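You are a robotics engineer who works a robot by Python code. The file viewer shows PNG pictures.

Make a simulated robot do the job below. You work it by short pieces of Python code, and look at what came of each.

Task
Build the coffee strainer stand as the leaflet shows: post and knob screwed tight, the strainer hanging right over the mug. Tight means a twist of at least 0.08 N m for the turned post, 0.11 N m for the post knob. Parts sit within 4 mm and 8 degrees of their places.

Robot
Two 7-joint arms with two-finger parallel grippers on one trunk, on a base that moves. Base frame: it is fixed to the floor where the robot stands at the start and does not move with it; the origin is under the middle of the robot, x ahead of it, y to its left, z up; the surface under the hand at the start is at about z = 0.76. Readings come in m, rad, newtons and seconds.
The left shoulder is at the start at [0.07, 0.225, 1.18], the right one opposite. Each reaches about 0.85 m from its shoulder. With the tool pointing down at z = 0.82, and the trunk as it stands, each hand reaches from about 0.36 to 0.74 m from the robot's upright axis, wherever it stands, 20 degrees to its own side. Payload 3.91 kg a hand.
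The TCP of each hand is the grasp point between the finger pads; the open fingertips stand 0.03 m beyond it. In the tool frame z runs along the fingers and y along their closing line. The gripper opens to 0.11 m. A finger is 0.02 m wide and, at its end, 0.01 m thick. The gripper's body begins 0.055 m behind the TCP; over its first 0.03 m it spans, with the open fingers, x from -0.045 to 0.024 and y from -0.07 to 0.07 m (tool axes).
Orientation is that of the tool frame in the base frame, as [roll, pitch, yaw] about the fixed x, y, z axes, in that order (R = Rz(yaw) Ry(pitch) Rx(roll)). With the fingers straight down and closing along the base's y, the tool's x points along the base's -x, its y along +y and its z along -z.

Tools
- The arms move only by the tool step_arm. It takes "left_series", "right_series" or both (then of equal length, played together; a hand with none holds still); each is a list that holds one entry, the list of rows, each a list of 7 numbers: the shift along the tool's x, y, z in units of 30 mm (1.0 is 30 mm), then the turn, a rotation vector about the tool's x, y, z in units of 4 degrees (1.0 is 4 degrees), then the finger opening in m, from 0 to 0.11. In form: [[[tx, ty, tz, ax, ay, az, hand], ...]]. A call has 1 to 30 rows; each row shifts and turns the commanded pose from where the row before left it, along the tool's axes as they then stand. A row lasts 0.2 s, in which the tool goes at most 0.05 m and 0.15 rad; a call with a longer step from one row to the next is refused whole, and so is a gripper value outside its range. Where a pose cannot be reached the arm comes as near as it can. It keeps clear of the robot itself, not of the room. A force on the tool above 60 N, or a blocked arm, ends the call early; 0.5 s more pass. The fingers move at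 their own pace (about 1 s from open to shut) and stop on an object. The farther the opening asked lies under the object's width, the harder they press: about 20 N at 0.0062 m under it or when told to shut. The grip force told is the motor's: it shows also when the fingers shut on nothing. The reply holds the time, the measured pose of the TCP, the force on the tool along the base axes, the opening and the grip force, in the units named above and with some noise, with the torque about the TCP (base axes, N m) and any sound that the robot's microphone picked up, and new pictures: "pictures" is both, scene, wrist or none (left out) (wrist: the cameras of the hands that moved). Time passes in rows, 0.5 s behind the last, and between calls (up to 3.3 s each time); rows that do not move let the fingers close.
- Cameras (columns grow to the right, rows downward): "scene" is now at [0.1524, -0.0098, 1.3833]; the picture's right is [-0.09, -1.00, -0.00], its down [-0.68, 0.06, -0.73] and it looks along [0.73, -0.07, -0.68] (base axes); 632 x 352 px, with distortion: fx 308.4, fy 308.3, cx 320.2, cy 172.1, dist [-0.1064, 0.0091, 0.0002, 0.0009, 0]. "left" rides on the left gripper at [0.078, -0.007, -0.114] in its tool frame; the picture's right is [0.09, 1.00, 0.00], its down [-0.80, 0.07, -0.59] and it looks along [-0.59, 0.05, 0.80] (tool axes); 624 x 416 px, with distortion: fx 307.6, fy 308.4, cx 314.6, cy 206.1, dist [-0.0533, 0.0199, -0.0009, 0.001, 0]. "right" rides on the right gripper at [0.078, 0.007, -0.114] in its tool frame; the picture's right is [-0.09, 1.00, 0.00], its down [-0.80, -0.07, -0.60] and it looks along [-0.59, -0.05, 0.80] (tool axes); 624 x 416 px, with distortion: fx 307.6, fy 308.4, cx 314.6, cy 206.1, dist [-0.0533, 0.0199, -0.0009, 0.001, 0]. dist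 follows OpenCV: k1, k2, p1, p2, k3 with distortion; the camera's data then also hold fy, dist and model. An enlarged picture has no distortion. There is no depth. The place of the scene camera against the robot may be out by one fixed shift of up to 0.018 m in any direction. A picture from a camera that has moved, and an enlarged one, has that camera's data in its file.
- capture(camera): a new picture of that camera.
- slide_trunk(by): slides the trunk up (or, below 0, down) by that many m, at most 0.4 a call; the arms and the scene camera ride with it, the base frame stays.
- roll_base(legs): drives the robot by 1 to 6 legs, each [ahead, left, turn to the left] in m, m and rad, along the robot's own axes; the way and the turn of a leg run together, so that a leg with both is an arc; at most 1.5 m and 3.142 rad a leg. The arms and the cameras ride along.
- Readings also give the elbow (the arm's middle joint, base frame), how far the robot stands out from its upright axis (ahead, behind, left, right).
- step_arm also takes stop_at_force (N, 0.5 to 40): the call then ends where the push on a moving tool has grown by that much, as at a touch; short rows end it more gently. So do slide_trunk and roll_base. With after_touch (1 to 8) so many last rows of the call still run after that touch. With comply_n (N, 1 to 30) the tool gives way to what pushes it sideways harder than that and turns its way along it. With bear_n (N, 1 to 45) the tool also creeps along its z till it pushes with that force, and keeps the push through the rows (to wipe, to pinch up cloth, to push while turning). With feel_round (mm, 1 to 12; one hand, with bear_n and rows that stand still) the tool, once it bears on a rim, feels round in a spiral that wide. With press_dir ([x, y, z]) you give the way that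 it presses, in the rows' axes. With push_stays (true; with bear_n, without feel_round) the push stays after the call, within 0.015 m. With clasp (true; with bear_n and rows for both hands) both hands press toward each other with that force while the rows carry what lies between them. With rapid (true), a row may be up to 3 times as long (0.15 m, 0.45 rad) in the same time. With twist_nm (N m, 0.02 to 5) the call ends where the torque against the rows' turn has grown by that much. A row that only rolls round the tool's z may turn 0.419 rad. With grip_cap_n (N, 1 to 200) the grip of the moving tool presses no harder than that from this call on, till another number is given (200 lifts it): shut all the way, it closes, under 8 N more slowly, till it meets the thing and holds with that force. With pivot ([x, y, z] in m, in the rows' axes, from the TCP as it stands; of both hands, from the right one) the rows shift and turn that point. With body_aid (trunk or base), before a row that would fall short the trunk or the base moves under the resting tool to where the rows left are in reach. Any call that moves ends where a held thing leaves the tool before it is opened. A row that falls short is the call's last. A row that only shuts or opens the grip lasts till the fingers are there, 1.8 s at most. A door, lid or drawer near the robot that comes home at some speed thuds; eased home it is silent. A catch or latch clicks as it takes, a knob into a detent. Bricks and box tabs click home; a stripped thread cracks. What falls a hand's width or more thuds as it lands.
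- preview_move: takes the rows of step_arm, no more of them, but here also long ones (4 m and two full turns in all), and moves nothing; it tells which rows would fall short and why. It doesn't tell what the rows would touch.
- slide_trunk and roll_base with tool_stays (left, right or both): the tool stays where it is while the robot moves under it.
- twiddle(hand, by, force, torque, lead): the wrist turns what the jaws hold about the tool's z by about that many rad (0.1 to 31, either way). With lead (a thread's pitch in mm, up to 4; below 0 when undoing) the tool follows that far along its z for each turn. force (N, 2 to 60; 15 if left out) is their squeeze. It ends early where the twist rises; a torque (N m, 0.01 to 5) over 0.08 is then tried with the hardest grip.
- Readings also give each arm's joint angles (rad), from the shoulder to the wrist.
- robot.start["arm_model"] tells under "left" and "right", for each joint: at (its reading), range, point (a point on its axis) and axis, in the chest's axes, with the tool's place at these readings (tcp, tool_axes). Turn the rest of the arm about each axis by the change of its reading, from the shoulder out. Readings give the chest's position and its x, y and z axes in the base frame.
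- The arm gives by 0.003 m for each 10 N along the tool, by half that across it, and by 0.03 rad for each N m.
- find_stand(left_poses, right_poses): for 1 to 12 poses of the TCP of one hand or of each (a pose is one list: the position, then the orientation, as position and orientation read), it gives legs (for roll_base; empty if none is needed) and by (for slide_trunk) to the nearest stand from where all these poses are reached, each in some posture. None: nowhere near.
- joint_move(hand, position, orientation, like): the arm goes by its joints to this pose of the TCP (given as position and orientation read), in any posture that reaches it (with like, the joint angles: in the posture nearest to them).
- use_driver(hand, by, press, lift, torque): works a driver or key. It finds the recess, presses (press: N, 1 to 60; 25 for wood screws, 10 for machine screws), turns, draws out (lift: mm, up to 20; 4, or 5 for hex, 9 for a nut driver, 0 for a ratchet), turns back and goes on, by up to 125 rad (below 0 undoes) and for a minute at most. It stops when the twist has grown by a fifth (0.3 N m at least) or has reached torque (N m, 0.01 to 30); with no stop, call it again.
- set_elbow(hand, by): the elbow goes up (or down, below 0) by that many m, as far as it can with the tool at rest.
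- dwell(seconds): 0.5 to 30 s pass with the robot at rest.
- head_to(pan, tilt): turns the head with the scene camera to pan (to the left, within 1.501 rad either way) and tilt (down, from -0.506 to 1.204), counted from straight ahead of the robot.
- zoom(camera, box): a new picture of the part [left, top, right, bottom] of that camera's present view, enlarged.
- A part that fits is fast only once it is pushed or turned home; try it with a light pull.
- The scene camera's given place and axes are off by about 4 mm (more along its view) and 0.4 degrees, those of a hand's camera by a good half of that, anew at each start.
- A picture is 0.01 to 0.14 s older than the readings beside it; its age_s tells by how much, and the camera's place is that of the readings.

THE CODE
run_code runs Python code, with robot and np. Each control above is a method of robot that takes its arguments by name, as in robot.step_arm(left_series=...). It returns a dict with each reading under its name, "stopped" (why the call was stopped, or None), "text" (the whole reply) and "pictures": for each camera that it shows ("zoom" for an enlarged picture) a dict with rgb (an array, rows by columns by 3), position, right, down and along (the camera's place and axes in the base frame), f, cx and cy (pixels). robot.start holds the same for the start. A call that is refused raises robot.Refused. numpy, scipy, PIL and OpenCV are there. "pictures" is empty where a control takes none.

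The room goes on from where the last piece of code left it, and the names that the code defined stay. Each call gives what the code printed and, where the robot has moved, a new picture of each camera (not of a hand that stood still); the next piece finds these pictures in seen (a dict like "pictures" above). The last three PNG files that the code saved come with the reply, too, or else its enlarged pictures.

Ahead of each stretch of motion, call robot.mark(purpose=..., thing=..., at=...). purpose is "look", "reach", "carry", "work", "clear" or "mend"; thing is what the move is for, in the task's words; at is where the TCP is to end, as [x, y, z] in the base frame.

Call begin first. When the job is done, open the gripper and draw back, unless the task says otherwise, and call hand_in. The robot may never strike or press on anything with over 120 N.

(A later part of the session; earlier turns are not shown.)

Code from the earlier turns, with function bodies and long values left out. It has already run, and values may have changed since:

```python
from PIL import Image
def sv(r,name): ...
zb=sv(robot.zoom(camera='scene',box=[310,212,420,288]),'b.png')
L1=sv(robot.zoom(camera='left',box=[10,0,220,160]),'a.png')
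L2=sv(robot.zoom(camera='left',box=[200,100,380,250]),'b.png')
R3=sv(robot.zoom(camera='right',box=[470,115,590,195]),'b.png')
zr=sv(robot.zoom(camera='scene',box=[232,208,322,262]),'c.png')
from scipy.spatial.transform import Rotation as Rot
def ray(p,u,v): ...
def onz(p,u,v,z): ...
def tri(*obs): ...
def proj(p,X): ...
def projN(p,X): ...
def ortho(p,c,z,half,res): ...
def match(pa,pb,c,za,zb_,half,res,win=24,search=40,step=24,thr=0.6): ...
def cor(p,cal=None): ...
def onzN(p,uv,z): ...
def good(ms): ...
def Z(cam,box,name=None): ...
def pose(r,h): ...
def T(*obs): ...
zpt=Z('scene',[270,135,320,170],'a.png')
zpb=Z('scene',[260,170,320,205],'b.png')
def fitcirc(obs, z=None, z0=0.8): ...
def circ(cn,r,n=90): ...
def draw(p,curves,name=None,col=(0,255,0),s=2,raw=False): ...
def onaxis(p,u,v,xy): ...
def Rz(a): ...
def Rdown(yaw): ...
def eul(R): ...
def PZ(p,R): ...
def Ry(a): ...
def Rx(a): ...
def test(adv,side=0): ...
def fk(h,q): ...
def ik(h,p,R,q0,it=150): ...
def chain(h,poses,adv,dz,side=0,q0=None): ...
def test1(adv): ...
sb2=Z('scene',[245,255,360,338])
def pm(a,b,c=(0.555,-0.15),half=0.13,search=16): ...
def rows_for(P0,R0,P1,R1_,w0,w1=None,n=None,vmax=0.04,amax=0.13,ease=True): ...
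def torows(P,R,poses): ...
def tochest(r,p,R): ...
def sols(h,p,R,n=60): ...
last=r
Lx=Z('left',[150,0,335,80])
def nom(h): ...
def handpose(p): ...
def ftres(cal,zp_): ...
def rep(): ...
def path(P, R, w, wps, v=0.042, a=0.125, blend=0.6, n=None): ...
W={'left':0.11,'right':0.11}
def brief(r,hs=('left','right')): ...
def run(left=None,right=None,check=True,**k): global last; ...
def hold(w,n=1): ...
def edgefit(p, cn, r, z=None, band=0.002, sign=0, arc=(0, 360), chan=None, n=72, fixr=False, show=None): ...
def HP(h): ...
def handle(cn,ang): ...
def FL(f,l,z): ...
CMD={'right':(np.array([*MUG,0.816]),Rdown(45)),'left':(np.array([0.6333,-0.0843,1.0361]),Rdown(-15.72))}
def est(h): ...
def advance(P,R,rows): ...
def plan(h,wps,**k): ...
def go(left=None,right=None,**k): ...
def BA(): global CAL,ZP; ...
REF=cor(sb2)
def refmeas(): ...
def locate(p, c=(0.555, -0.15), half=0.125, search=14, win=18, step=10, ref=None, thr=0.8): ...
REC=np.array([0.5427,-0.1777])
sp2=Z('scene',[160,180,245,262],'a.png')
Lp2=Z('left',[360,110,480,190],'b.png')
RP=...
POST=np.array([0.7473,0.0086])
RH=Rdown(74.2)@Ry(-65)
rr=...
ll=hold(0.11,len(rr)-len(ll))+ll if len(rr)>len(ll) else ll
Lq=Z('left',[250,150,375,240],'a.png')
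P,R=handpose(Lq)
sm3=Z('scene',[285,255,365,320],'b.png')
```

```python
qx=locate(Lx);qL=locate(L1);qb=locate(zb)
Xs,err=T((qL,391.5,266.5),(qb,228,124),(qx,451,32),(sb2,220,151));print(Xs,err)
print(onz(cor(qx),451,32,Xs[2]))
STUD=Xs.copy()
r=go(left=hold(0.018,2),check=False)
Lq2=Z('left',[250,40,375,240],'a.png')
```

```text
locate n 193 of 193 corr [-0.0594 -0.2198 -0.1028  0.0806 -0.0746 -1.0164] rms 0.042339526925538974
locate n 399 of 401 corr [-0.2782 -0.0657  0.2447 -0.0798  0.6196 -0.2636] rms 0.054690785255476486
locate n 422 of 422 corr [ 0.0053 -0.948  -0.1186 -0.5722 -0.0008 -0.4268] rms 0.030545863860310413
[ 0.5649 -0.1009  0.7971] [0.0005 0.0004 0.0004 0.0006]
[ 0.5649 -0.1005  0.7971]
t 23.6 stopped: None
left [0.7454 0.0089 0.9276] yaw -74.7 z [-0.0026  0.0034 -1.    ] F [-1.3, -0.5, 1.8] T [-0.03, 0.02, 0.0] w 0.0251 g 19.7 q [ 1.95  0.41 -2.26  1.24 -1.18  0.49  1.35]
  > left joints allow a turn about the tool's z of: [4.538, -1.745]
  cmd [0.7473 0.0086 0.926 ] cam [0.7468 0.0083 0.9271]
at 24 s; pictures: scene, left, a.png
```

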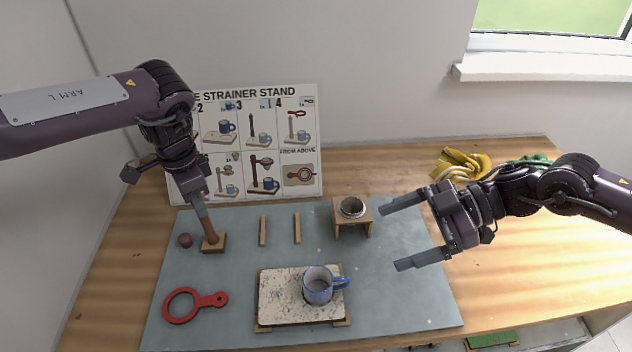

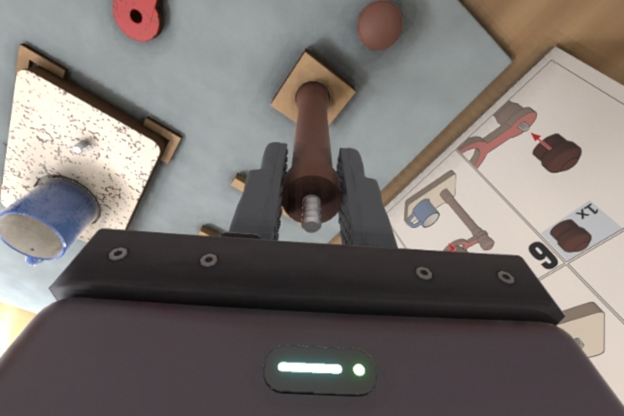

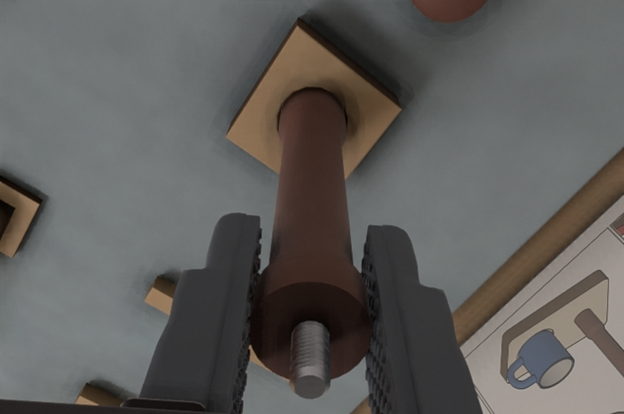

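```python
P,R=CMD['left'];YL=-105.7
ll=plan('left',[(P+[0,0,0.058],R,0.018,0.6),((*STUD[:2],0.985),Rdown(YL),0.018),((*STUD[:2],0.966),Rdown(YL),0.018,0.5)],v=0.036,blend=0.5)
robot.mark(purpose='carry',thing='turned post',at=[*STUD[:2],0.953])
r=go(left=ll)
Lh=Z('left',[200,0,440,170],'a.png');Lh2=Z('left',[270,50,360,120],'b.png');sh=Z('scene',[250,250,320,310],'c.png')
```

```text
t 26.3 stopped: None
left [ 0.564  -0.0997  0.9679] yaw -105.7 z [ 0.0037  0.0073 -1.    ] F [-0.9, 0.5, -0.3] T [0.0, -0.02, -0.01] w 0.025 g 20.3 q [ 2.09  0.34 -2.02  1.83 -1.2   0.4   1.45]
  > left joints allow a turn about the tool's z of: [4.712, -1.571]
  cmd [ 0.5649 -0.1009  0.966 ] cam [ 0.5647 -0.1005  0.9652]
at 26 s; pictures: scene, left, a.png, b.png, c.png
```

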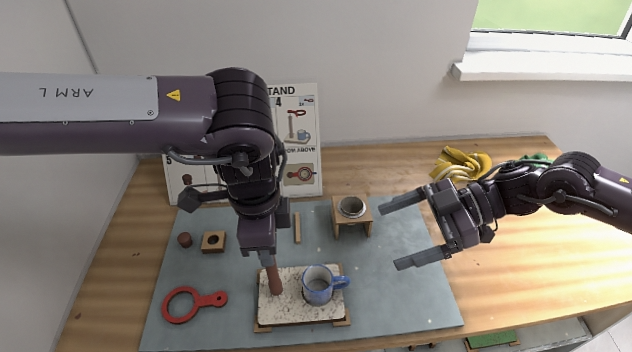

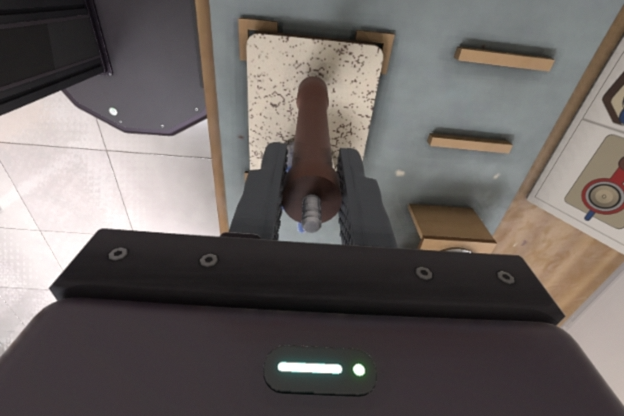

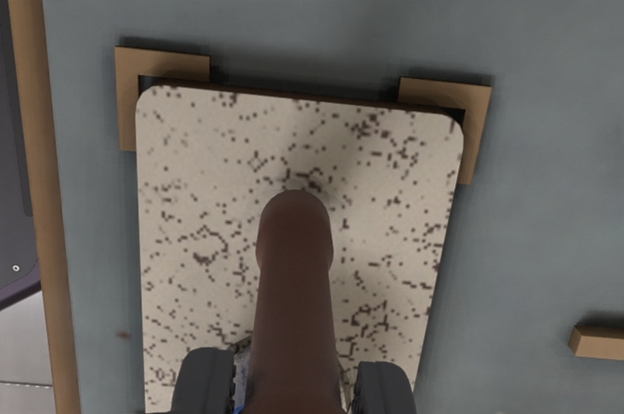

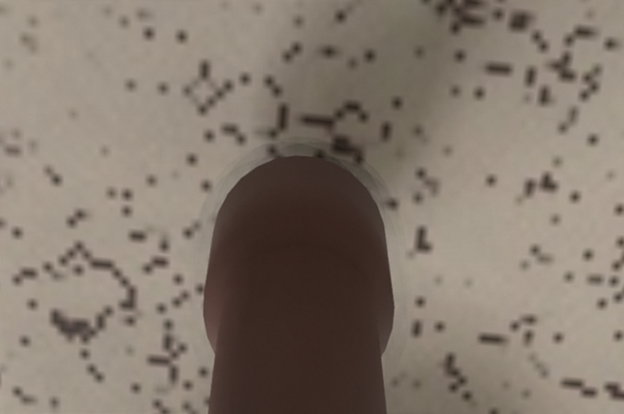

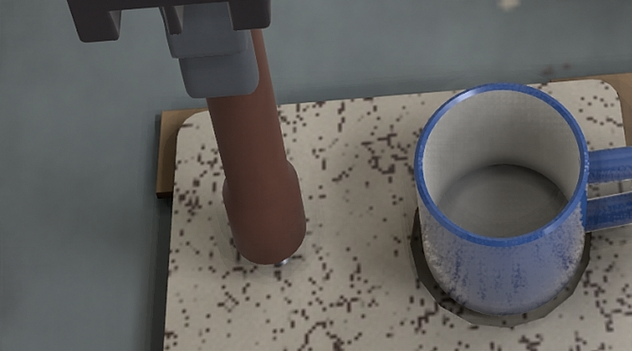

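```python
def same(p,q):
    o=dict(p)
    for n in('position','right','down','along'): o[n]=q[n]
    return o
qh=locate(Lh);qh2=same(Lh2,qh);sfull=Z('scene',[245,255,360,338]);qs=same(sh,locate(sfull))
P,R=handpose(qh);print('hand',P,R[:,2])
for z in(0.803,0.806,0.809):
    a=edgefit(qh2,(*STUD[:2],z),0.013,band=0.004,arc=(-5,155),chan=(1,1,1),sign=1,n=40)
    b=edgefit(qs,(*STUD[:2],z),0.013,band=0.004,arc=(85,245),chan=(1,1,1),sign=1,n=40)
    print(a[:4],b[:4])
a=edgefit(qh2,(*STUD[:2],0.806),0.013,band=0.004,arc=(-5,155),chan=(1,1,1),sign=1,n=40,show='a.png')
b=edgefit(qs,(*STUD[:2],0.806),0.013,band=0.004,arc=(85,245),chan=(1,1,1),sign=1,n=40,show='b.png')
f=fitcirc([(qh2,a[4]),(qs,b[4])],z0=0.806);print('foot',f,'stud',STUD,'in tool',R.T@(f[0]-P))
Lq3=same(Z('left',[250,150,375,240]),qh)
for z in(-0.005,-0.006,-0.007):
    e=edgefit(Lq3,P+R@np.array([0,0,z]),0.013,band=0.003,arc=(180,330));print(e[:4],R.T@(e[0]-P))
Image.fromarray(Lq3['rgb']).save('c.png')
```

```text
locate n 219 of 219 corr [ 0.2986  0.3958  1.4782 -0.1915 -0.7635 -1.4106] rms 0.05784037509113042
locate n 263 of 263 corr [-0.1384  0.0717  0.1573 -0.0208 -0.0239  0.1718] rms 0.035093409479255336
hand [ 0.565  -0.1001  0.9667] [ 0.0046  0.0044 -1.    ]
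(array([ 0.5653, -0.1006,  0.803 ]), 0.01314, 34, 38) (array([ 0.5678, -0.0993,  0.803 ]), 0.01347, 31, 39)
(array([ 0.5655, -0.0997,  0.806 ]), 0.01295, 35, 39) (array([ 0.5664, -0.0992,  0.806 ]), 0.01344, 30, 39)
(array([ 0.5657, -0.0989,  0.809 ]), 0.01284, 35, 38) (array([ 0.5646, -0.0992,  0.809 ]), 0.01317, 32, 39)
foot (array([ 0.5655, -0.0994,  0.8066]), 0.0129, 0.00019) stud [ 0.5649 -0.1009  0.7971] in tool [-0.     -0.0002  0.1601]
(array([ 0.5651, -0.1   ,  0.9717]), 0.01293, 46, 66) [ 0.0002  0.0001 -0.005 ]
(array([ 0.5653, -0.0993,  0.9727]), 0.01282, 43, 62) [ 0.0009  0.0001 -0.006 ]
(array([ 0.5654, -0.0986,  0.9737]), 0.01274, 43, 72) [ 0.0016  0.     -0.007 ]
at 26 s; pictures: a.png, b.png, c.png
```

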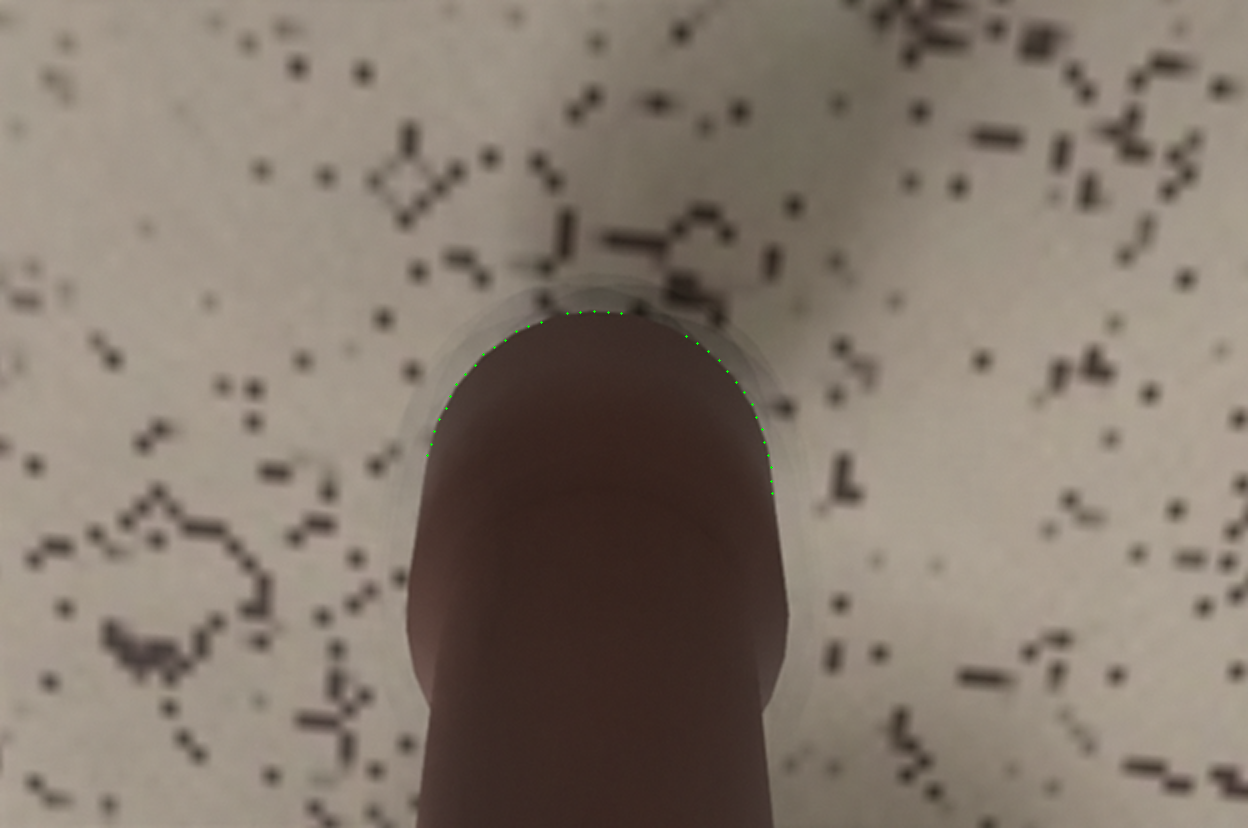

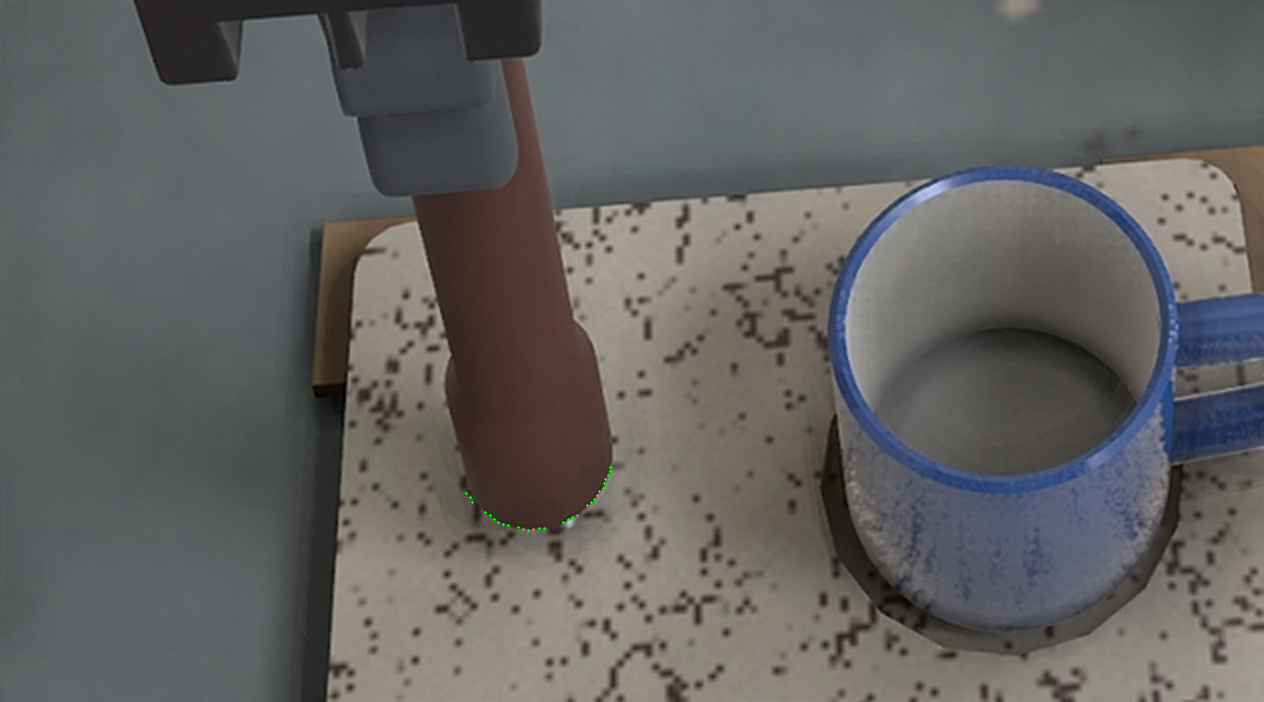

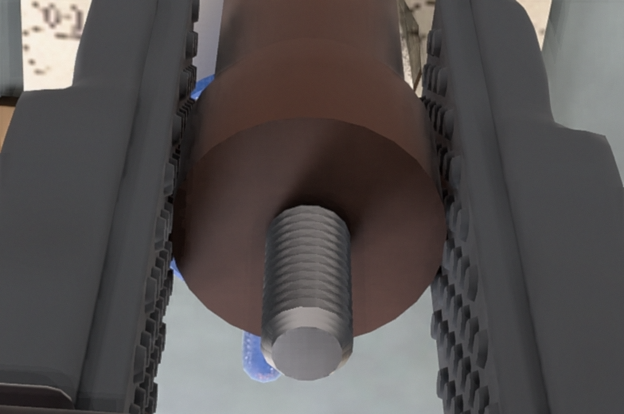

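```python
P,R=CMD['left']
Qfix=Rot.from_rotvec(np.cross([0.004,0.005,-1],[0,0,-1])).as_matrix();print(Qfix@np.array([0.004,0.005,-1]))
d=np.array([-0.0001,-0.0007,0]);R2_=Qfix@R
ps=[(P+d+[0,0,-z],R2_,0.018) for z in(0.004,0.007,0.009,0.011,0.013,0.015,0.017,0.019,0.021,0.023)]
r=go(left=torows(P,R,ps),stop_at_force=4)
def footpos(zg,show=True):
    qh=locate(Z('left',[200,0,440,170]));qh2=same(Z('left',[270,50,360,120]),qh);P,R=handpose(qh)
    qs=same(Z('scene',[250,250,320,310],'b.png'),locate(Z('scene',[245,255,360,338])))
    print('hand',P,R[:,2],'foot',P+R[:,2]*0.160);return qh,qh2,qs
qh,qh2,qs=footpos(0.795)
```

```text
[-0. -0. -1.]
t 28.5 stopped: stopped in row 8 (left hand): the force on the tool changed by as much as was asked; the commanded pose now lies on the row's line, as far along as the tool got
left [ 0.5631 -0.1009  0.9518] yaw -105.7 z [ 0.0001 -0.0011 -1.    ] F [0.7, -0.1, -0.4] T [-0.01, 0.02, 0.0] w 0.025 g 19.6 q [ 2.06  0.34 -2.04  1.82 -1.17  0.37  1.45]
  > left joints allow a turn about the tool's z of: [4.712, -1.571]
  > stopped in row 8 (left hand): the force on the tool changed by as much as was asked; the commanded pose now lies on the row's line, as far along as the tool got
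  cmd [ 0.5637 -0.1008  0.9508] cam [ 0.5643 -0.1006  0.9499]
locate n 202 of 202 corr [ 0.6602 -0.5566  1.3077 -0.7888 -1.1618 -1.9925] rms 0.056545913515757135
locate n 247 of 247 corr [-0.0402  0.1396  0.1323  0.2934 -0.1737 -0.7359] rms 0.036911200584392914
hand [ 0.565  -0.1013  0.9512] [-0.0005 -0.0025 -1.    ] foot [ 0.5649 -0.1017  0.7912]
at 28 s; pictures: scene, left, b.png
```

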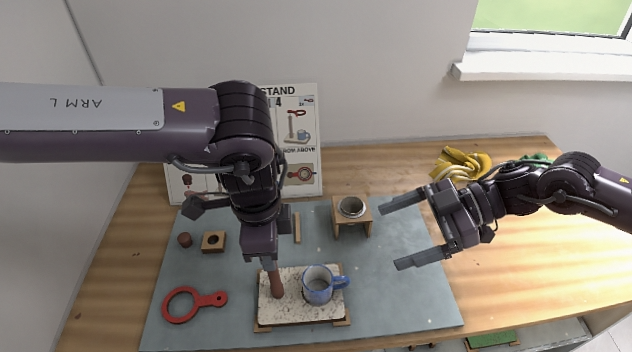

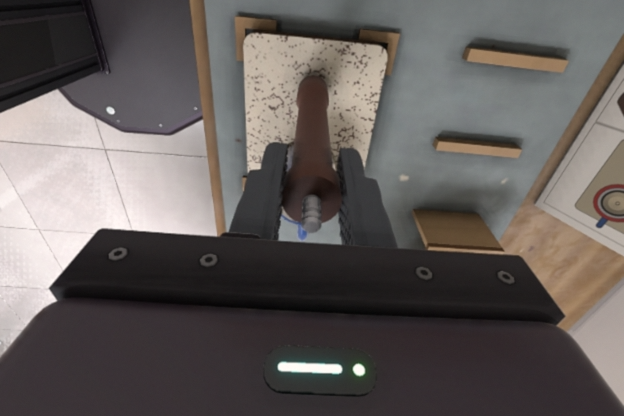

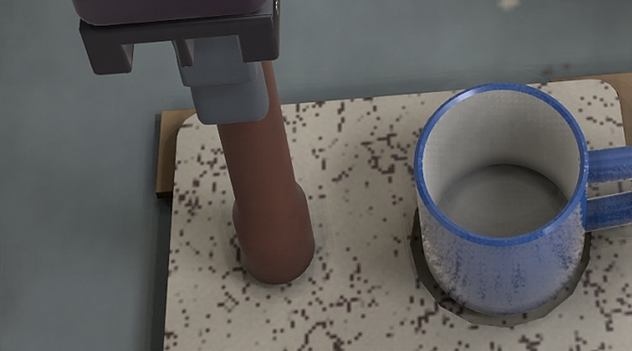

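```python
robot.mark(purpose='work',thing='turned post',at=[*STUD[:2],0.946])
r=robot.twiddle(hand='left',by=12.6,force=15,torque=0.16,lead=1.25);last=r;brief(r,['left'])
def postz():
    qh=locate(Z('left',[200,0,440,170]));P,R=handpose(qh);print('hand',P,R[:,2])
    qs=same(Z('scene',[250,250,320,310],'b.png'),locate(Z('scene',[245,255,360,338])))
    t=same(Z('left',[250,150,375,240],'a.png'),qh)
    return qh,qs,t
qh,qs,t=postz()
```

```text
t 66.0 stopped: None
left [ 0.5621 -0.1006  0.9496] yaw 72.1 z [-0.0125 -0.0044 -0.9999] F [-0.4, 0.0, 0.4] T [0.01, 0.03, -0.01] w 0.0393 g 0.0 q [ 1.96  0.38 -1.92  1.8  -1.29  0.31 -1.78]
  > fingers rolled: 12.601
  > strokes: 5
locate n 222 of 223 corr [ 1.3608 -0.1514  1.5641  0.3024 -0.0859 -2.3778] rms 0.052106661266426976
hand [ 0.5652 -0.1002  0.9493] [-0.0118 -0.003  -0.9999]
locate n 242 of 242 corr [ 0.5332  0.3565 -0.0005  0.1715 -0.5018  1.1501] rms 0.037158906988407146
at 66 s; pictures: scene, left, b.png, a.png
```

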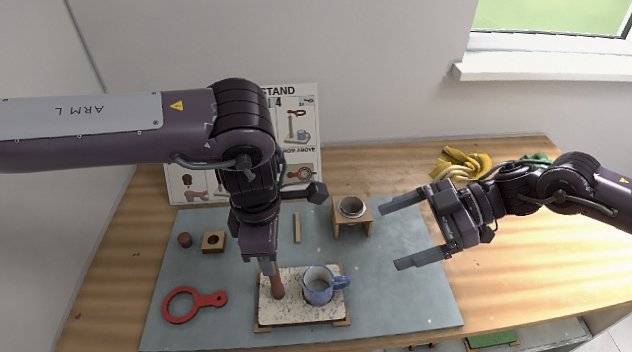

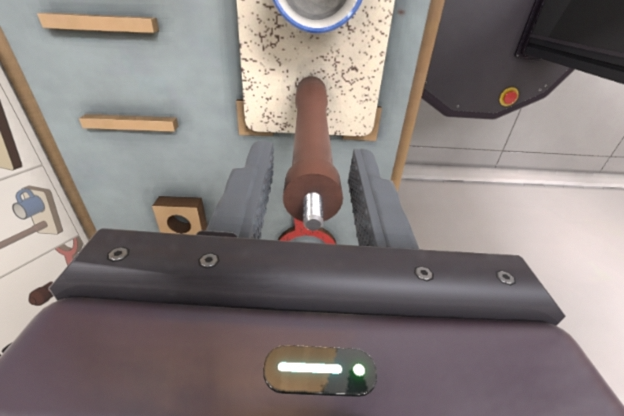

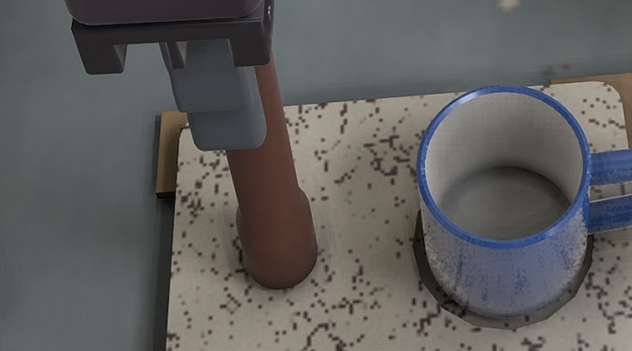

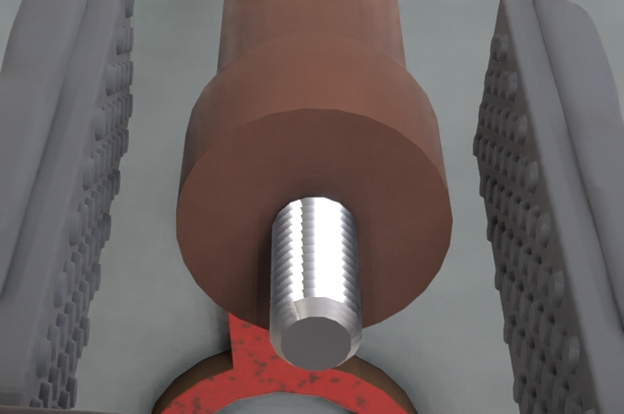

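```python
P,R=handpose(qh)
for z in(-0.003,-0.004,-0.005):
    e=edgefit(t,P+R@np.array([0,0,z]),0.013,band=0.003,arc=(0,360));print(e[:4],R.T@(e[0]-P))
for z in(0.7865,0.788,0.7895,0.791):
    b=edgefit(qs,(*STUD[:2],z),0.013,band=0.003,arc=(95,235),chan=(1,1,1),sign=1,n=40,fixr=True);print(b[:4])
```

```text
(array([ 0.5646, -0.0997,  0.9523]), 0.01312, 49, 64) [-0.0002  0.0007 -0.003 ]
(array([ 0.5645, -0.1004,  0.9533]), 0.01299, 51, 66) [ 0.0004  0.0007 -0.004 ]
(array([ 0.5643, -0.101 ,  0.9543]), 0.01288, 49, 60) [ 0.0011  0.0006 -0.005 ]
(array([ 0.5658, -0.1007,  0.7865]), 0.013, 31, 40)
(array([ 0.5651, -0.1007,  0.788 ]), 0.013, 29, 39)
(array([ 0.5644, -0.1008,  0.7895]), 0.013, 29, 40)
(array([ 0.5637, -0.1007,  0.791 ]), 0.013, 29, 38)
at 66 s; pictures: none, as the robot has not moved
```

```python
r=robot.twiddle(hand='left',by=19,force=15,torque=0.16,lead=1.25);last=r;brief(r,['left'])
qh,qs,t=postz()
for z in(0.785,0.7865,0.788):
    b=edgefit(qs,(*STUD[:2],z),0.013,band=0.003,arc=(95,235),chan=(1,1,1),sign=1,n=40,fixr=True);print(b[:4])
```

```text
t 119.5 stopped: the twist at the wrist rose to the torque asked for
left [ 0.5631 -0.1008  0.9484] yaw 115.5 z [-0.0198 -0.0017 -0.9998] F [-0.8, -0.3, -0.1] T [0.0, -0.04, 0.0] w 0.0403 g 0.1 q [ 1.79  0.41 -1.73  1.75 -1.46  0.2  -1.09]
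  > fingers rolled: 12.671
  > strokes: 6
  > stopped: the twist at the wrist rose to the torque asked for
locate n 201 of 201 corr [ 1.3684 -0.2875  0.4699 -0.2222 -0.0308 -5.2359] rms 0.06329163766188961
hand [ 0.5647 -0.1003  0.9476] [-0.0213  0.0003 -0.9998]
locate n 242 of 242 corr [ 0.0682  0.9147  0.0289  1.6268 -0.355  -3.7832] rms 0.05497325721911191
(array([ 0.5654, -0.101 ,  0.785 ]), 0.013, 37, 40)
(array([ 0.5647, -0.1009,  0.7865]), 0.013, 36, 40)
(array([ 0.564 , -0.1008,  0.788 ]), 0.013, 35, 40)
at 120 s; pictures: scene, left, b.png, a.png
```

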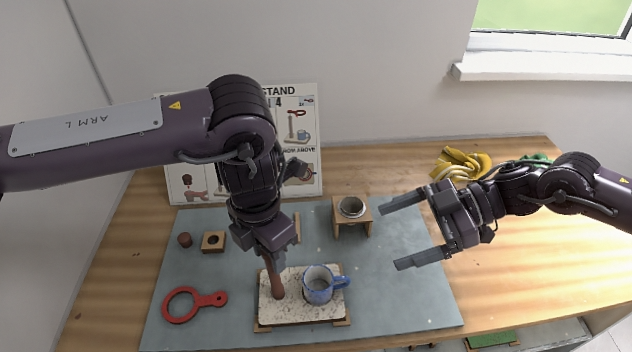

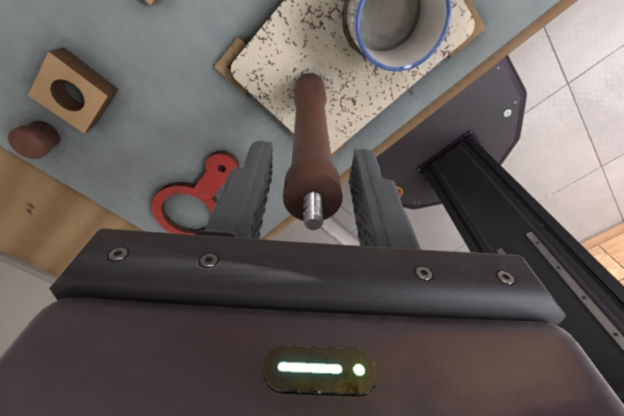

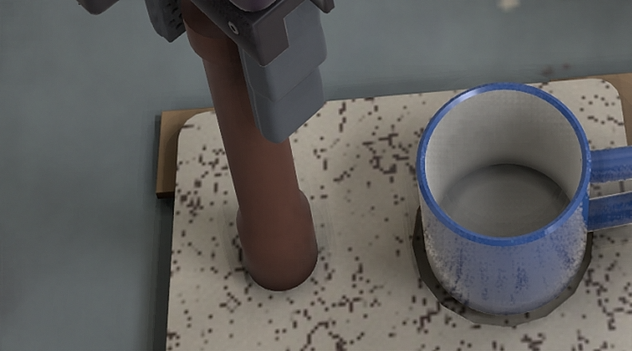

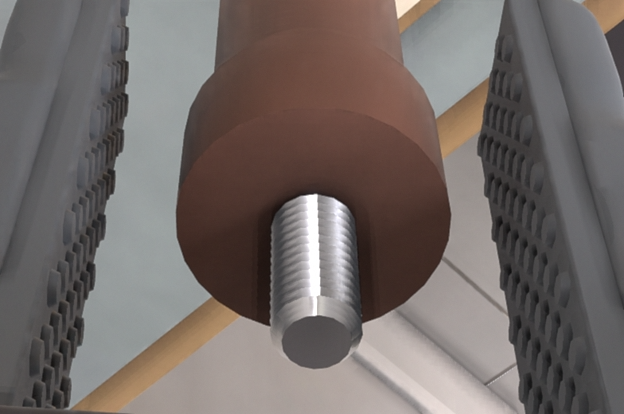

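```python
sa=Z('scene',[150,275,240,335],'a.png');ZA=0.778
red=(1,-0.5,-0.5)
ro=edgefit(sa,(0.6163,0.097,ZA),0.040,band=0.003,arc=(-70,230),chan=red,sign=-1,show='a.png');print(ro[:4])
ri=edgefit(sa,(0.6163,0.097,ZA),0.029,band=0.003,chan=red,sign=1);print(ri[:4])
hb=edgefit(sa,(0.602,0.018,ZA),0.017,band=0.003,arc=(125,395),chan=red,sign=-1);print(hb[:4])
ho=edgefit(sa,hb[0],0.0043,band=0.002,chan=red,sign=1,show='b.png');print(ho[:4])
d=ri[0]-ho[0];AA=np.degrees(np.arctan2(d[1],d[0]));print(np.hypot(*d[:2]),AA)
print(T((L2,206,93.5),(R3,133.5,198),(zr,431,173.5)))
```

```text
(array([0.6163, 0.0957, 0.778 ]), 0.03963, 72, 72)
(array([0.6163, 0.0957, 0.778 ]), 0.02902, 71, 72)
(array([0.602 , 0.0172, 0.778 ]), 0.0168, 71, 72)
(array([0.6021, 0.0172, 0.778 ]), 0.00443, 72, 72)
0.07977616567122175 79.71773723031225
(array([0.6015, 0.0185, 0.7792]), array([0.0005, 0.0001, 0.0005]))
at 120 s; pictures: a.png, b.png
```

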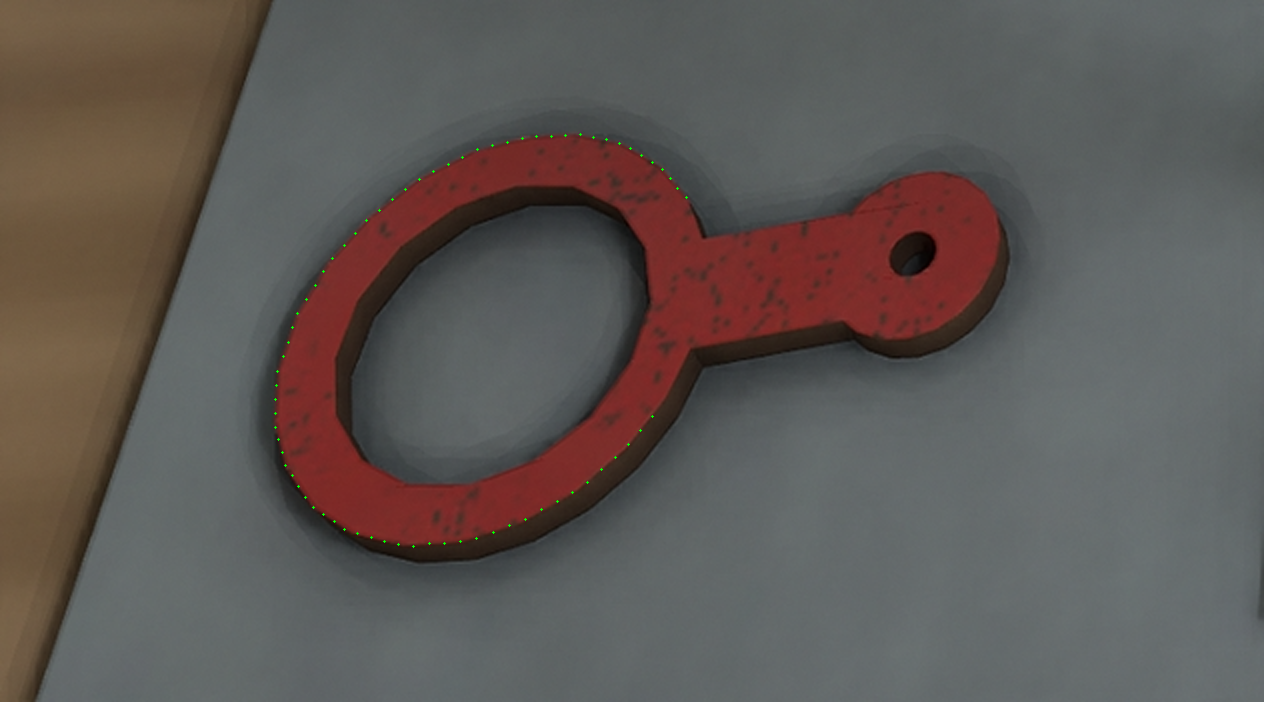

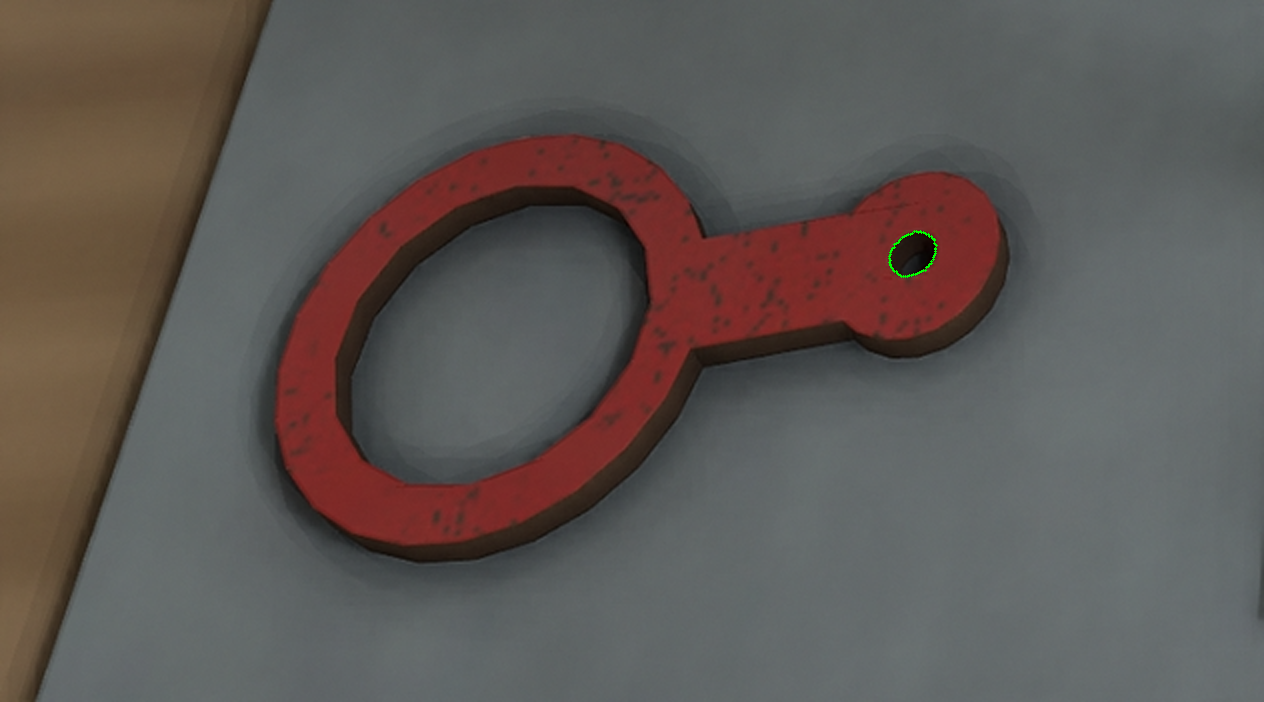

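```python
s=robot.capture(camera='scene')['pictures']['scene'];s['cam']='scene'
for z in(1.06,1.08,1.1): print(z,np.hypot(*(onz(cor(s),328,192,z)[:2]-STUD[:2])))
zc=Z('scene',[225,130,335,220],'a.png')
HOLE=np.array([0.602,0.0176]);ua=np.array([np.cos(np.radians(AA)),np.sin(np.radians(AA))]);G=HOLE+ua*0.0275
print(G,np.hypot(*(G-STUD[:2])))
CMD['left']=est('left');W['left']=0.04;P,R=CMD['left'];print(P,R[:,2])
ll=plan('left',[(P-R[:,0]*0.04+[0,0,0.008],Rdown(115.5),0.045,0.6),((*(G+[-0.002,0.004]),0.93),Rdown(AA+3),0.045),((*G,0.86),Rdown(AA),0.045),((*G,0.806),Rdown(AA),0.045,0.6)],blend=0.5)
print(len(ll),robot.preview_move(left_series=[ll])['text'])
```

```text
1.06 0.10259312674710884
1.08 0.0986742465032287
1.1 0.09828826610168712
[0.6069 0.0447] 0.15150978188349637
[ 0.563  -0.1005  0.9478] [-0.0206 -0.0007 -0.9998]
12 every row is in reach
at 120 s; pictures: scene, a.png
```

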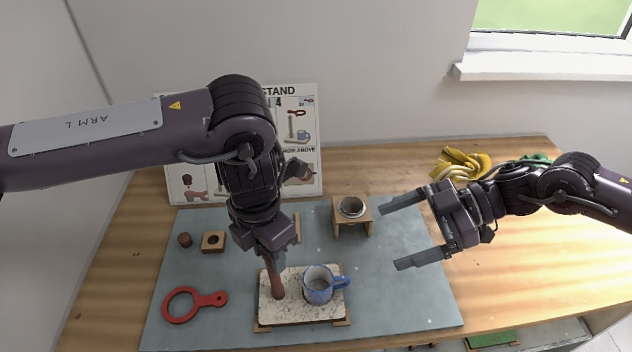

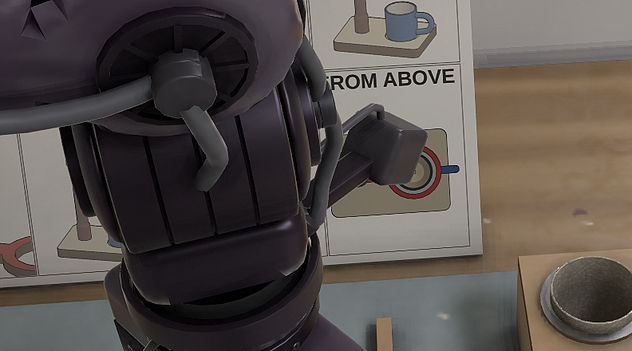

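```python
robot.mark(purpose='reach',thing='ring arm',at=[*G,0.7995])
r=go(left=ll)
La=Z('left',[200,60,430,245],'a.png');P,R=handpose(La)
for z in(0.776,0.778,0.780):
    hb=edgefit(La,(*HOLE,z),0.017,band=0.003,arc=(125,395),chan=red,sign=-1);ho=edgefit(La,hb[0],0.0044,band=0.002,chan=red,sign=1)
    print(hb[:4],ho[:4],R.T@(ho[0]-P))
```

```text
t 122.3 stopped: None
left [0.6072 0.0461 0.8054] yaw 79.6 z [ 0.0019  0.0017 -1.    ] F [0.7, -0.1, 0.4] T [0.0, -0.03, 0.01] w 0.0443 g 0.0 q [ 1.71  0.74 -2.13  1.8  -1.09 -0.01 -2.02]
  > left joints allow a turn about the tool's z of: [1.047, -5.061]
  cmd [0.6069 0.0447 0.806 ] cam [0.607  0.0461 0.8034]
(array([0.6011, 0.0183, 0.776 ]), 0.0168, 71, 72) (array([0.601 , 0.0184, 0.776 ]), 0.00444, 71, 72) [0.0284 0.0009 0.0274]
(array([0.601 , 0.0176, 0.778 ]), 0.01657, 72, 72) (array([0.601 , 0.0177, 0.778 ]), 0.00437, 71, 72) [0.029  0.0008 0.0254]
(array([0.6009, 0.0169, 0.78  ]), 0.01633, 72, 72) (array([0.6009, 0.017 , 0.78  ]), 0.00432, 71, 72) [0.0297 0.0007 0.0234]
at 122 s; pictures: scene, left, a.png
```

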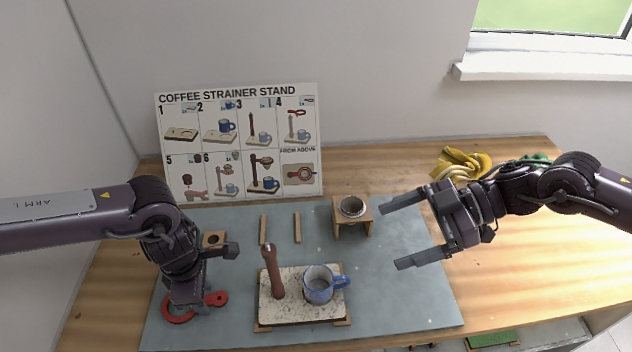

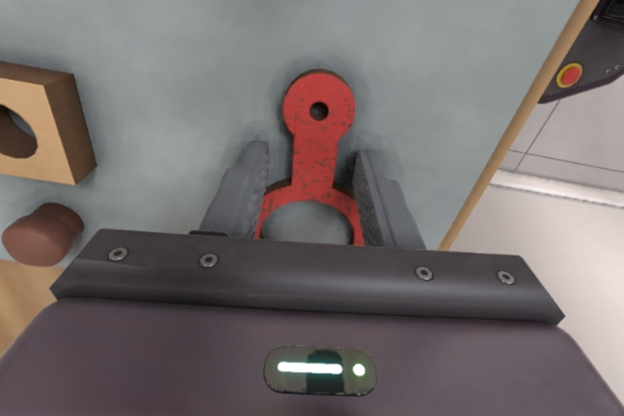

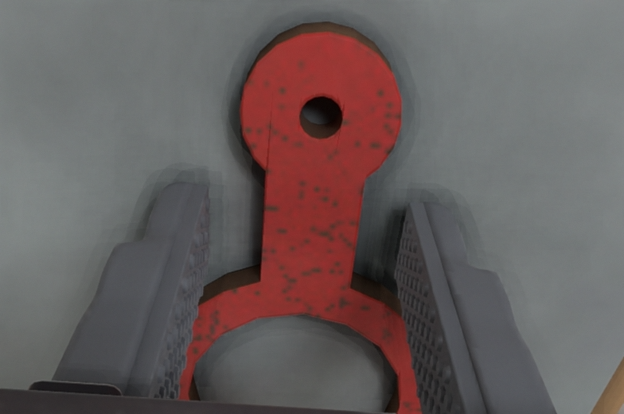

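```python
X=onz(cor(sa),694/2,348/2,ZA);print(X,onaxis(sa,702/2,366/2,X[:2]))
X=onz(cor(sa),846/2,322/2,ZA);print(X,onaxis(sa,853/2,339/2,X[:2]))
for z in(0.766,0.768,0.77):
    e=edgefit(La,(0.601,0.0184,z),0.0168,band=0.002,arc=(215,305),chan=(1,1,1),sign=1,n=30,fixr=True);print(e[:4])
print([P_.round(4) for P_ in [R.T@(onz(cor(La),u,v,0.776)-P) for u,v in[(266,172),(364,178),(261,283),(352,289)]]])
```

```text
[0.5983 0.0592 0.778 ] [0.5981 0.0597 0.7706]
[0.5928 0.031  0.778 ] [0.5926 0.0314 0.7709]
(array([0.601 , 0.0186, 0.766 ]), 0.0168, 30, 30)
(array([0.601 , 0.0182, 0.768 ]), 0.0168, 30, 30)
(array([0.601 , 0.0177, 0.77  ]), 0.0168, 30, 30)
[array([ 0.0153, -0.0098,  0.0274]), array([0.0158, 0.0117, 0.0274]), array([-0.0136, -0.0097,  0.0274]), array([-0.0133,  0.0127,  0.0274])]
at 122 s; pictures: none, as the robot has not moved
```

```python
ll=[[0.001/0.03,0.001/0.03,0.003/0.03,0,0,0,0.038],[0,0,0.002/0.03,0,0,0,0.032]]+hold(0.014,2)
r=go(left=ll,check=False)
La2=Z('left',[200,60,430,245],'a.png');P,R=handpose(La2)
def holeintool(p,zt):
    P,R=handpose(p);c0=P+R@np.array([0.0275,0,zt])
    hb=edgefit(p,c0,0.0168,band=0.003,arc=(0,360),chan=red,sign=-1);ho=edgefit(p,hb[0],0.0044,band=0.002,chan=red,sign=1)
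    print(zt,'hub r',hb[1],hb[2],'hole r',ho[1],ho[2],'hole in tool',R.T@(ho[0]-P),'world',ho[0]);return R.T@(ho[0]-P)
for zt in(0.021,0.023,0.025): holeintool(La2,zt)
```

```text
t 123.7 stopped: None
left [0.6062 0.0451 0.7995] yaw 79.6 z [ 0.0001  0.004  -1.    ] F [-0.1, 0.5, 0.1] T [-0.03, 0.03, -0.01] w 0.0212 g 19.6 q [ 1.7   0.74 -2.13  1.79 -1.09 -0.01 -2.02]
  > left joints allow a turn about the tool's z of: [1.047, -5.061]
  cmd [0.6057 0.0439 0.801 ] cam [0.6088 0.0445 0.7998]
0.021 hub r 0.01664 56 hole r 0.00439 72 hole in tool [ 0.0271 -0.      0.021 ] world [0.6039 0.0179 0.7787]
0.023 hub r 0.01688 56 hole r 0.00447 71 hole in tool [0.0264 0.0001 0.023 ] world [0.604  0.0186 0.7767]
0.025 hub r 0.01714 57 hole r 0.00454 71 hole in tool [0.0257 0.0001 0.025 ] world [0.604  0.0194 0.7747]
at 124 s; pictures: scene, left, a.png
```

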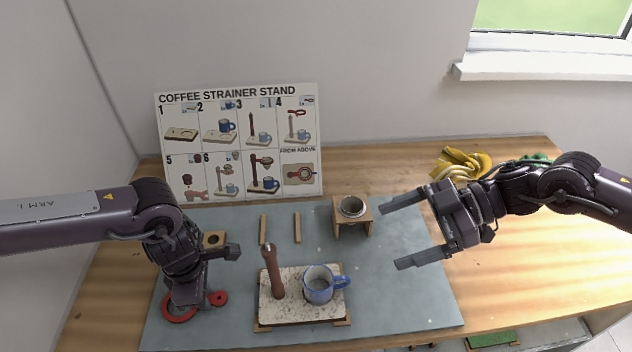

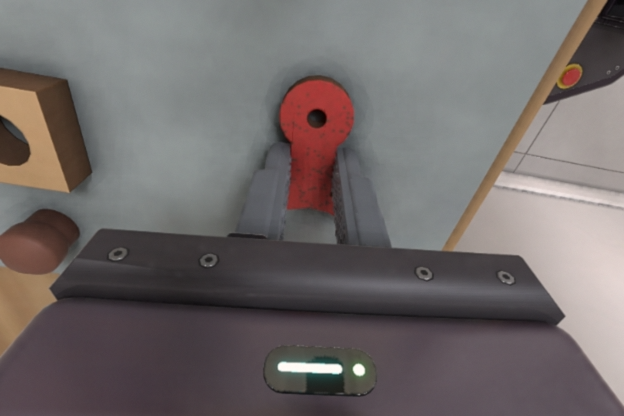

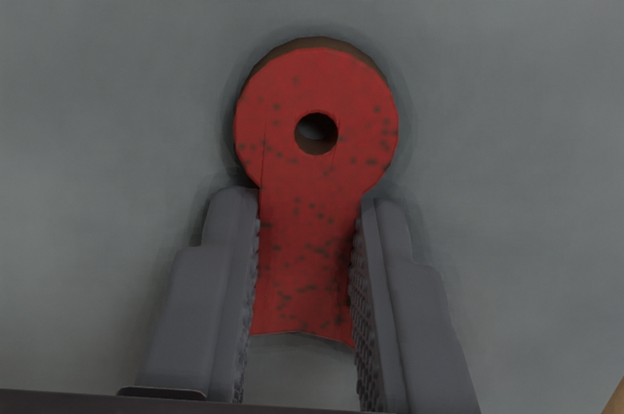

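```python
sraw=Z('scene',[245,255,360,338]);sq=locate(sraw)
def ref2world(X):
    uv=projN(cor(sq),np.array([[X[0],X[1],ZP]]))[0];return onz(cor(sraw),*uv,ZP)
PW=ref2world(STUD);RW=ref2world(REC);d=RW-PW;AF=np.degrees(np.arctan2(d[1],d[0]));print(PW,RW,AF,np.hypot(*d[:2]))
HT=np.array([0.0264,0,0.023]);Rf=Rdown(AF);tg=np.r_[PW[:2],0]-np.r_[(Rf@HT)[:2],0]
P,R=CMD['left']
ll=plan('left',[(P+[0,0,0.06],R,0.014,0.7),(P+[0,0.0,0.15],Rdown(AA+35),0.014),((0.595,-0.005,1.02),Rdown(AA+105),0.014),(tg+[0,0,1.022],Rf,0.014),(tg+[0,0,1.006],Rf,0.014,0.4)],a=0.14)
print(len(ll))
robot.mark(purpose='carry',thing='ring arm',at=[*tg[:2],0.982])
r=go(left=ll)
Lh=Z('left',[200,0,440,170],'a.png');La3=Z('left',[250,60,390,215],'b.png');sh=Z('scene',[235,215,335,300],'c.png')
```

```text
locate n 246 of 247 corr [ 0.036   0.9088  0.0328  1.6209 -0.3071 -3.8023] rms 0.0525439956421225
[ 0.5647 -0.1016  0.7863] [ 0.5429 -0.1785  0.7863] -105.87646991805234 0.07992424686821602
27
t 129.4 stopped: None
left [ 0.557  -0.126   1.0044] yaw -106.1 z [ 0.001  -0.0024 -1.    ] F [-0.4, -0.3, -0.8] T [0.0, -0.01, 0.02] w 0.0209 g 19.8 q [ 2.16  0.27 -1.99  1.77 -1.22  0.5   1.46]
  > left joints allow a turn about the tool's z of: [4.887, -1.571]
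  cmd [ 0.5575 -0.127   1.006 ] cam [ 0.5569 -0.1269  1.0051]
at 129 s; pictures: scene, left, a.png, b.png, c.png
```

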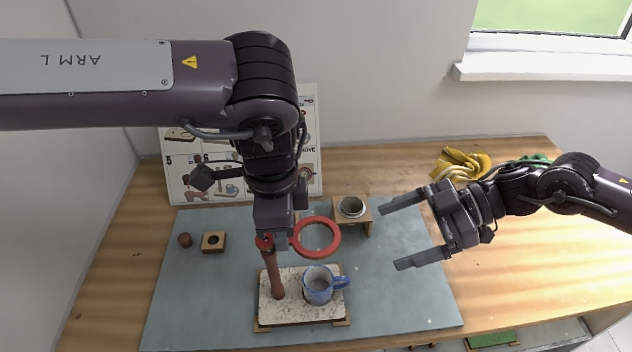

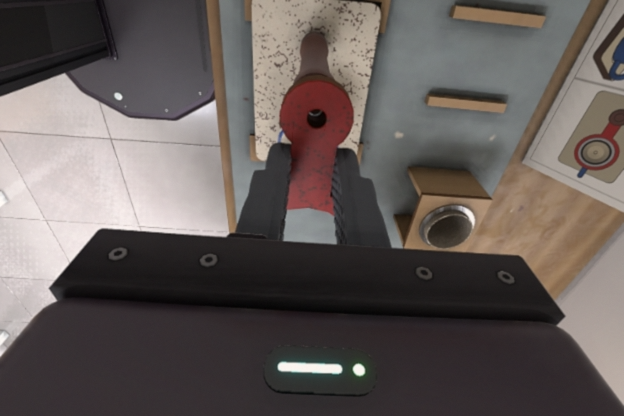

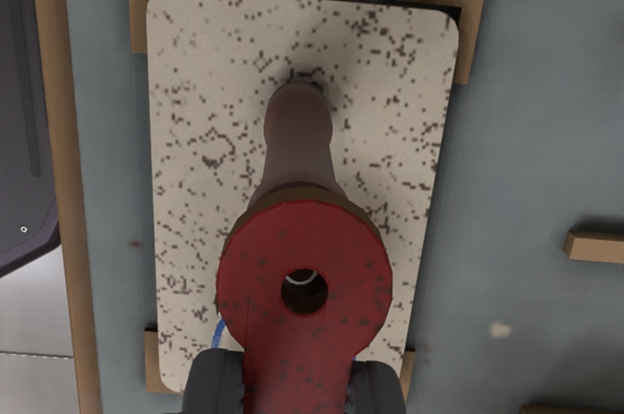

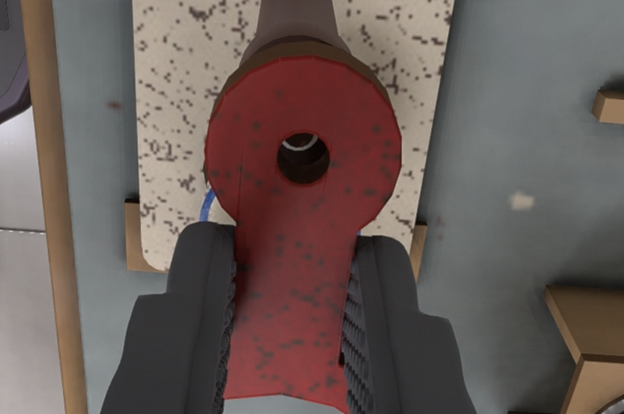

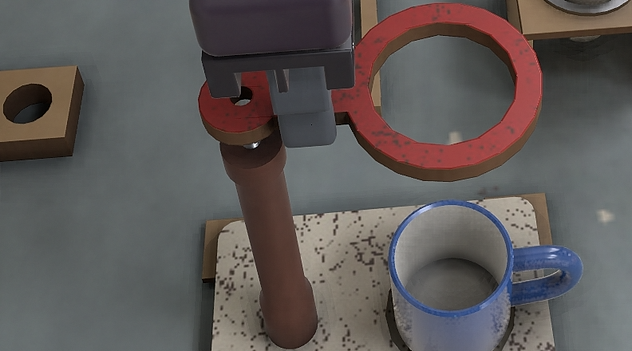

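```python
qh=locate(Lh);P,R=handpose(qh);print('hand',P,R[:,2])
Lz=same(Z('left',[285,65,350,135]),qh);ht=holeintool(same(La3,qh),0.023)
sq=locate(Z('scene',[245,255,360,338]));sz=same(Z('scene',[245,225,295,270]),sq)
ZT=ZP+0.165;cs=[circ((*STUD[:2],ZT),0.013),circ((*STUD[:2],ZT+0.016),0.003,40),circ((*STUD[:2],ZT+0.0145),0.004,40),circ(P+R@ht,0.0045,40),circ(P+R@ht,0.0168)]
draw(Lz,cs,'a.png');draw(sz,cs+[circ((*STUD[:2],ZT),0.004,40)],'b.png')
rg=edgefit(same(sh,sq),P+R@(ht-[0.08,0,0]),0.029,band=0.003,chan=red,sign=1);print('ring',rg[:4],'pred',P+R@(ht-[0.08,0,0]))
mg=edgefit(same(sh,sq),(*REC,0.840),0.030,band=0.003,chan=(-1,0,1),sign=-1);print('mug',mg[:4])
```

```text
locate n 186 of 194 corr [ 1.0923  0.4468 -0.067   0.2066 -1.049  -3.7707] rms 0.06439950613446149
hand [ 0.5578 -0.1264  1.005 ] [ 0.004  -0.0039 -1.    ]
0.023 hub r 0.01679 54 hole r 0.00448 71 hole in tool [0.0264 0.     0.023 ] world [ 0.5655 -0.1012  0.9819]
locate n 245 of 245 corr [ 0.0629  0.9457  0.052   1.6324 -0.337  -3.7373] rms 0.05535142855136128
ring (array([ 0.5431, -0.1778,  0.9821]), 0.02908, 67, 71) pred [ 0.5428 -0.1779  0.9821]
mug (array([ 0.5428, -0.1791,  0.84  ]), 0.02992, 71, 72)
at 129 s; pictures: a.png, b.png
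```

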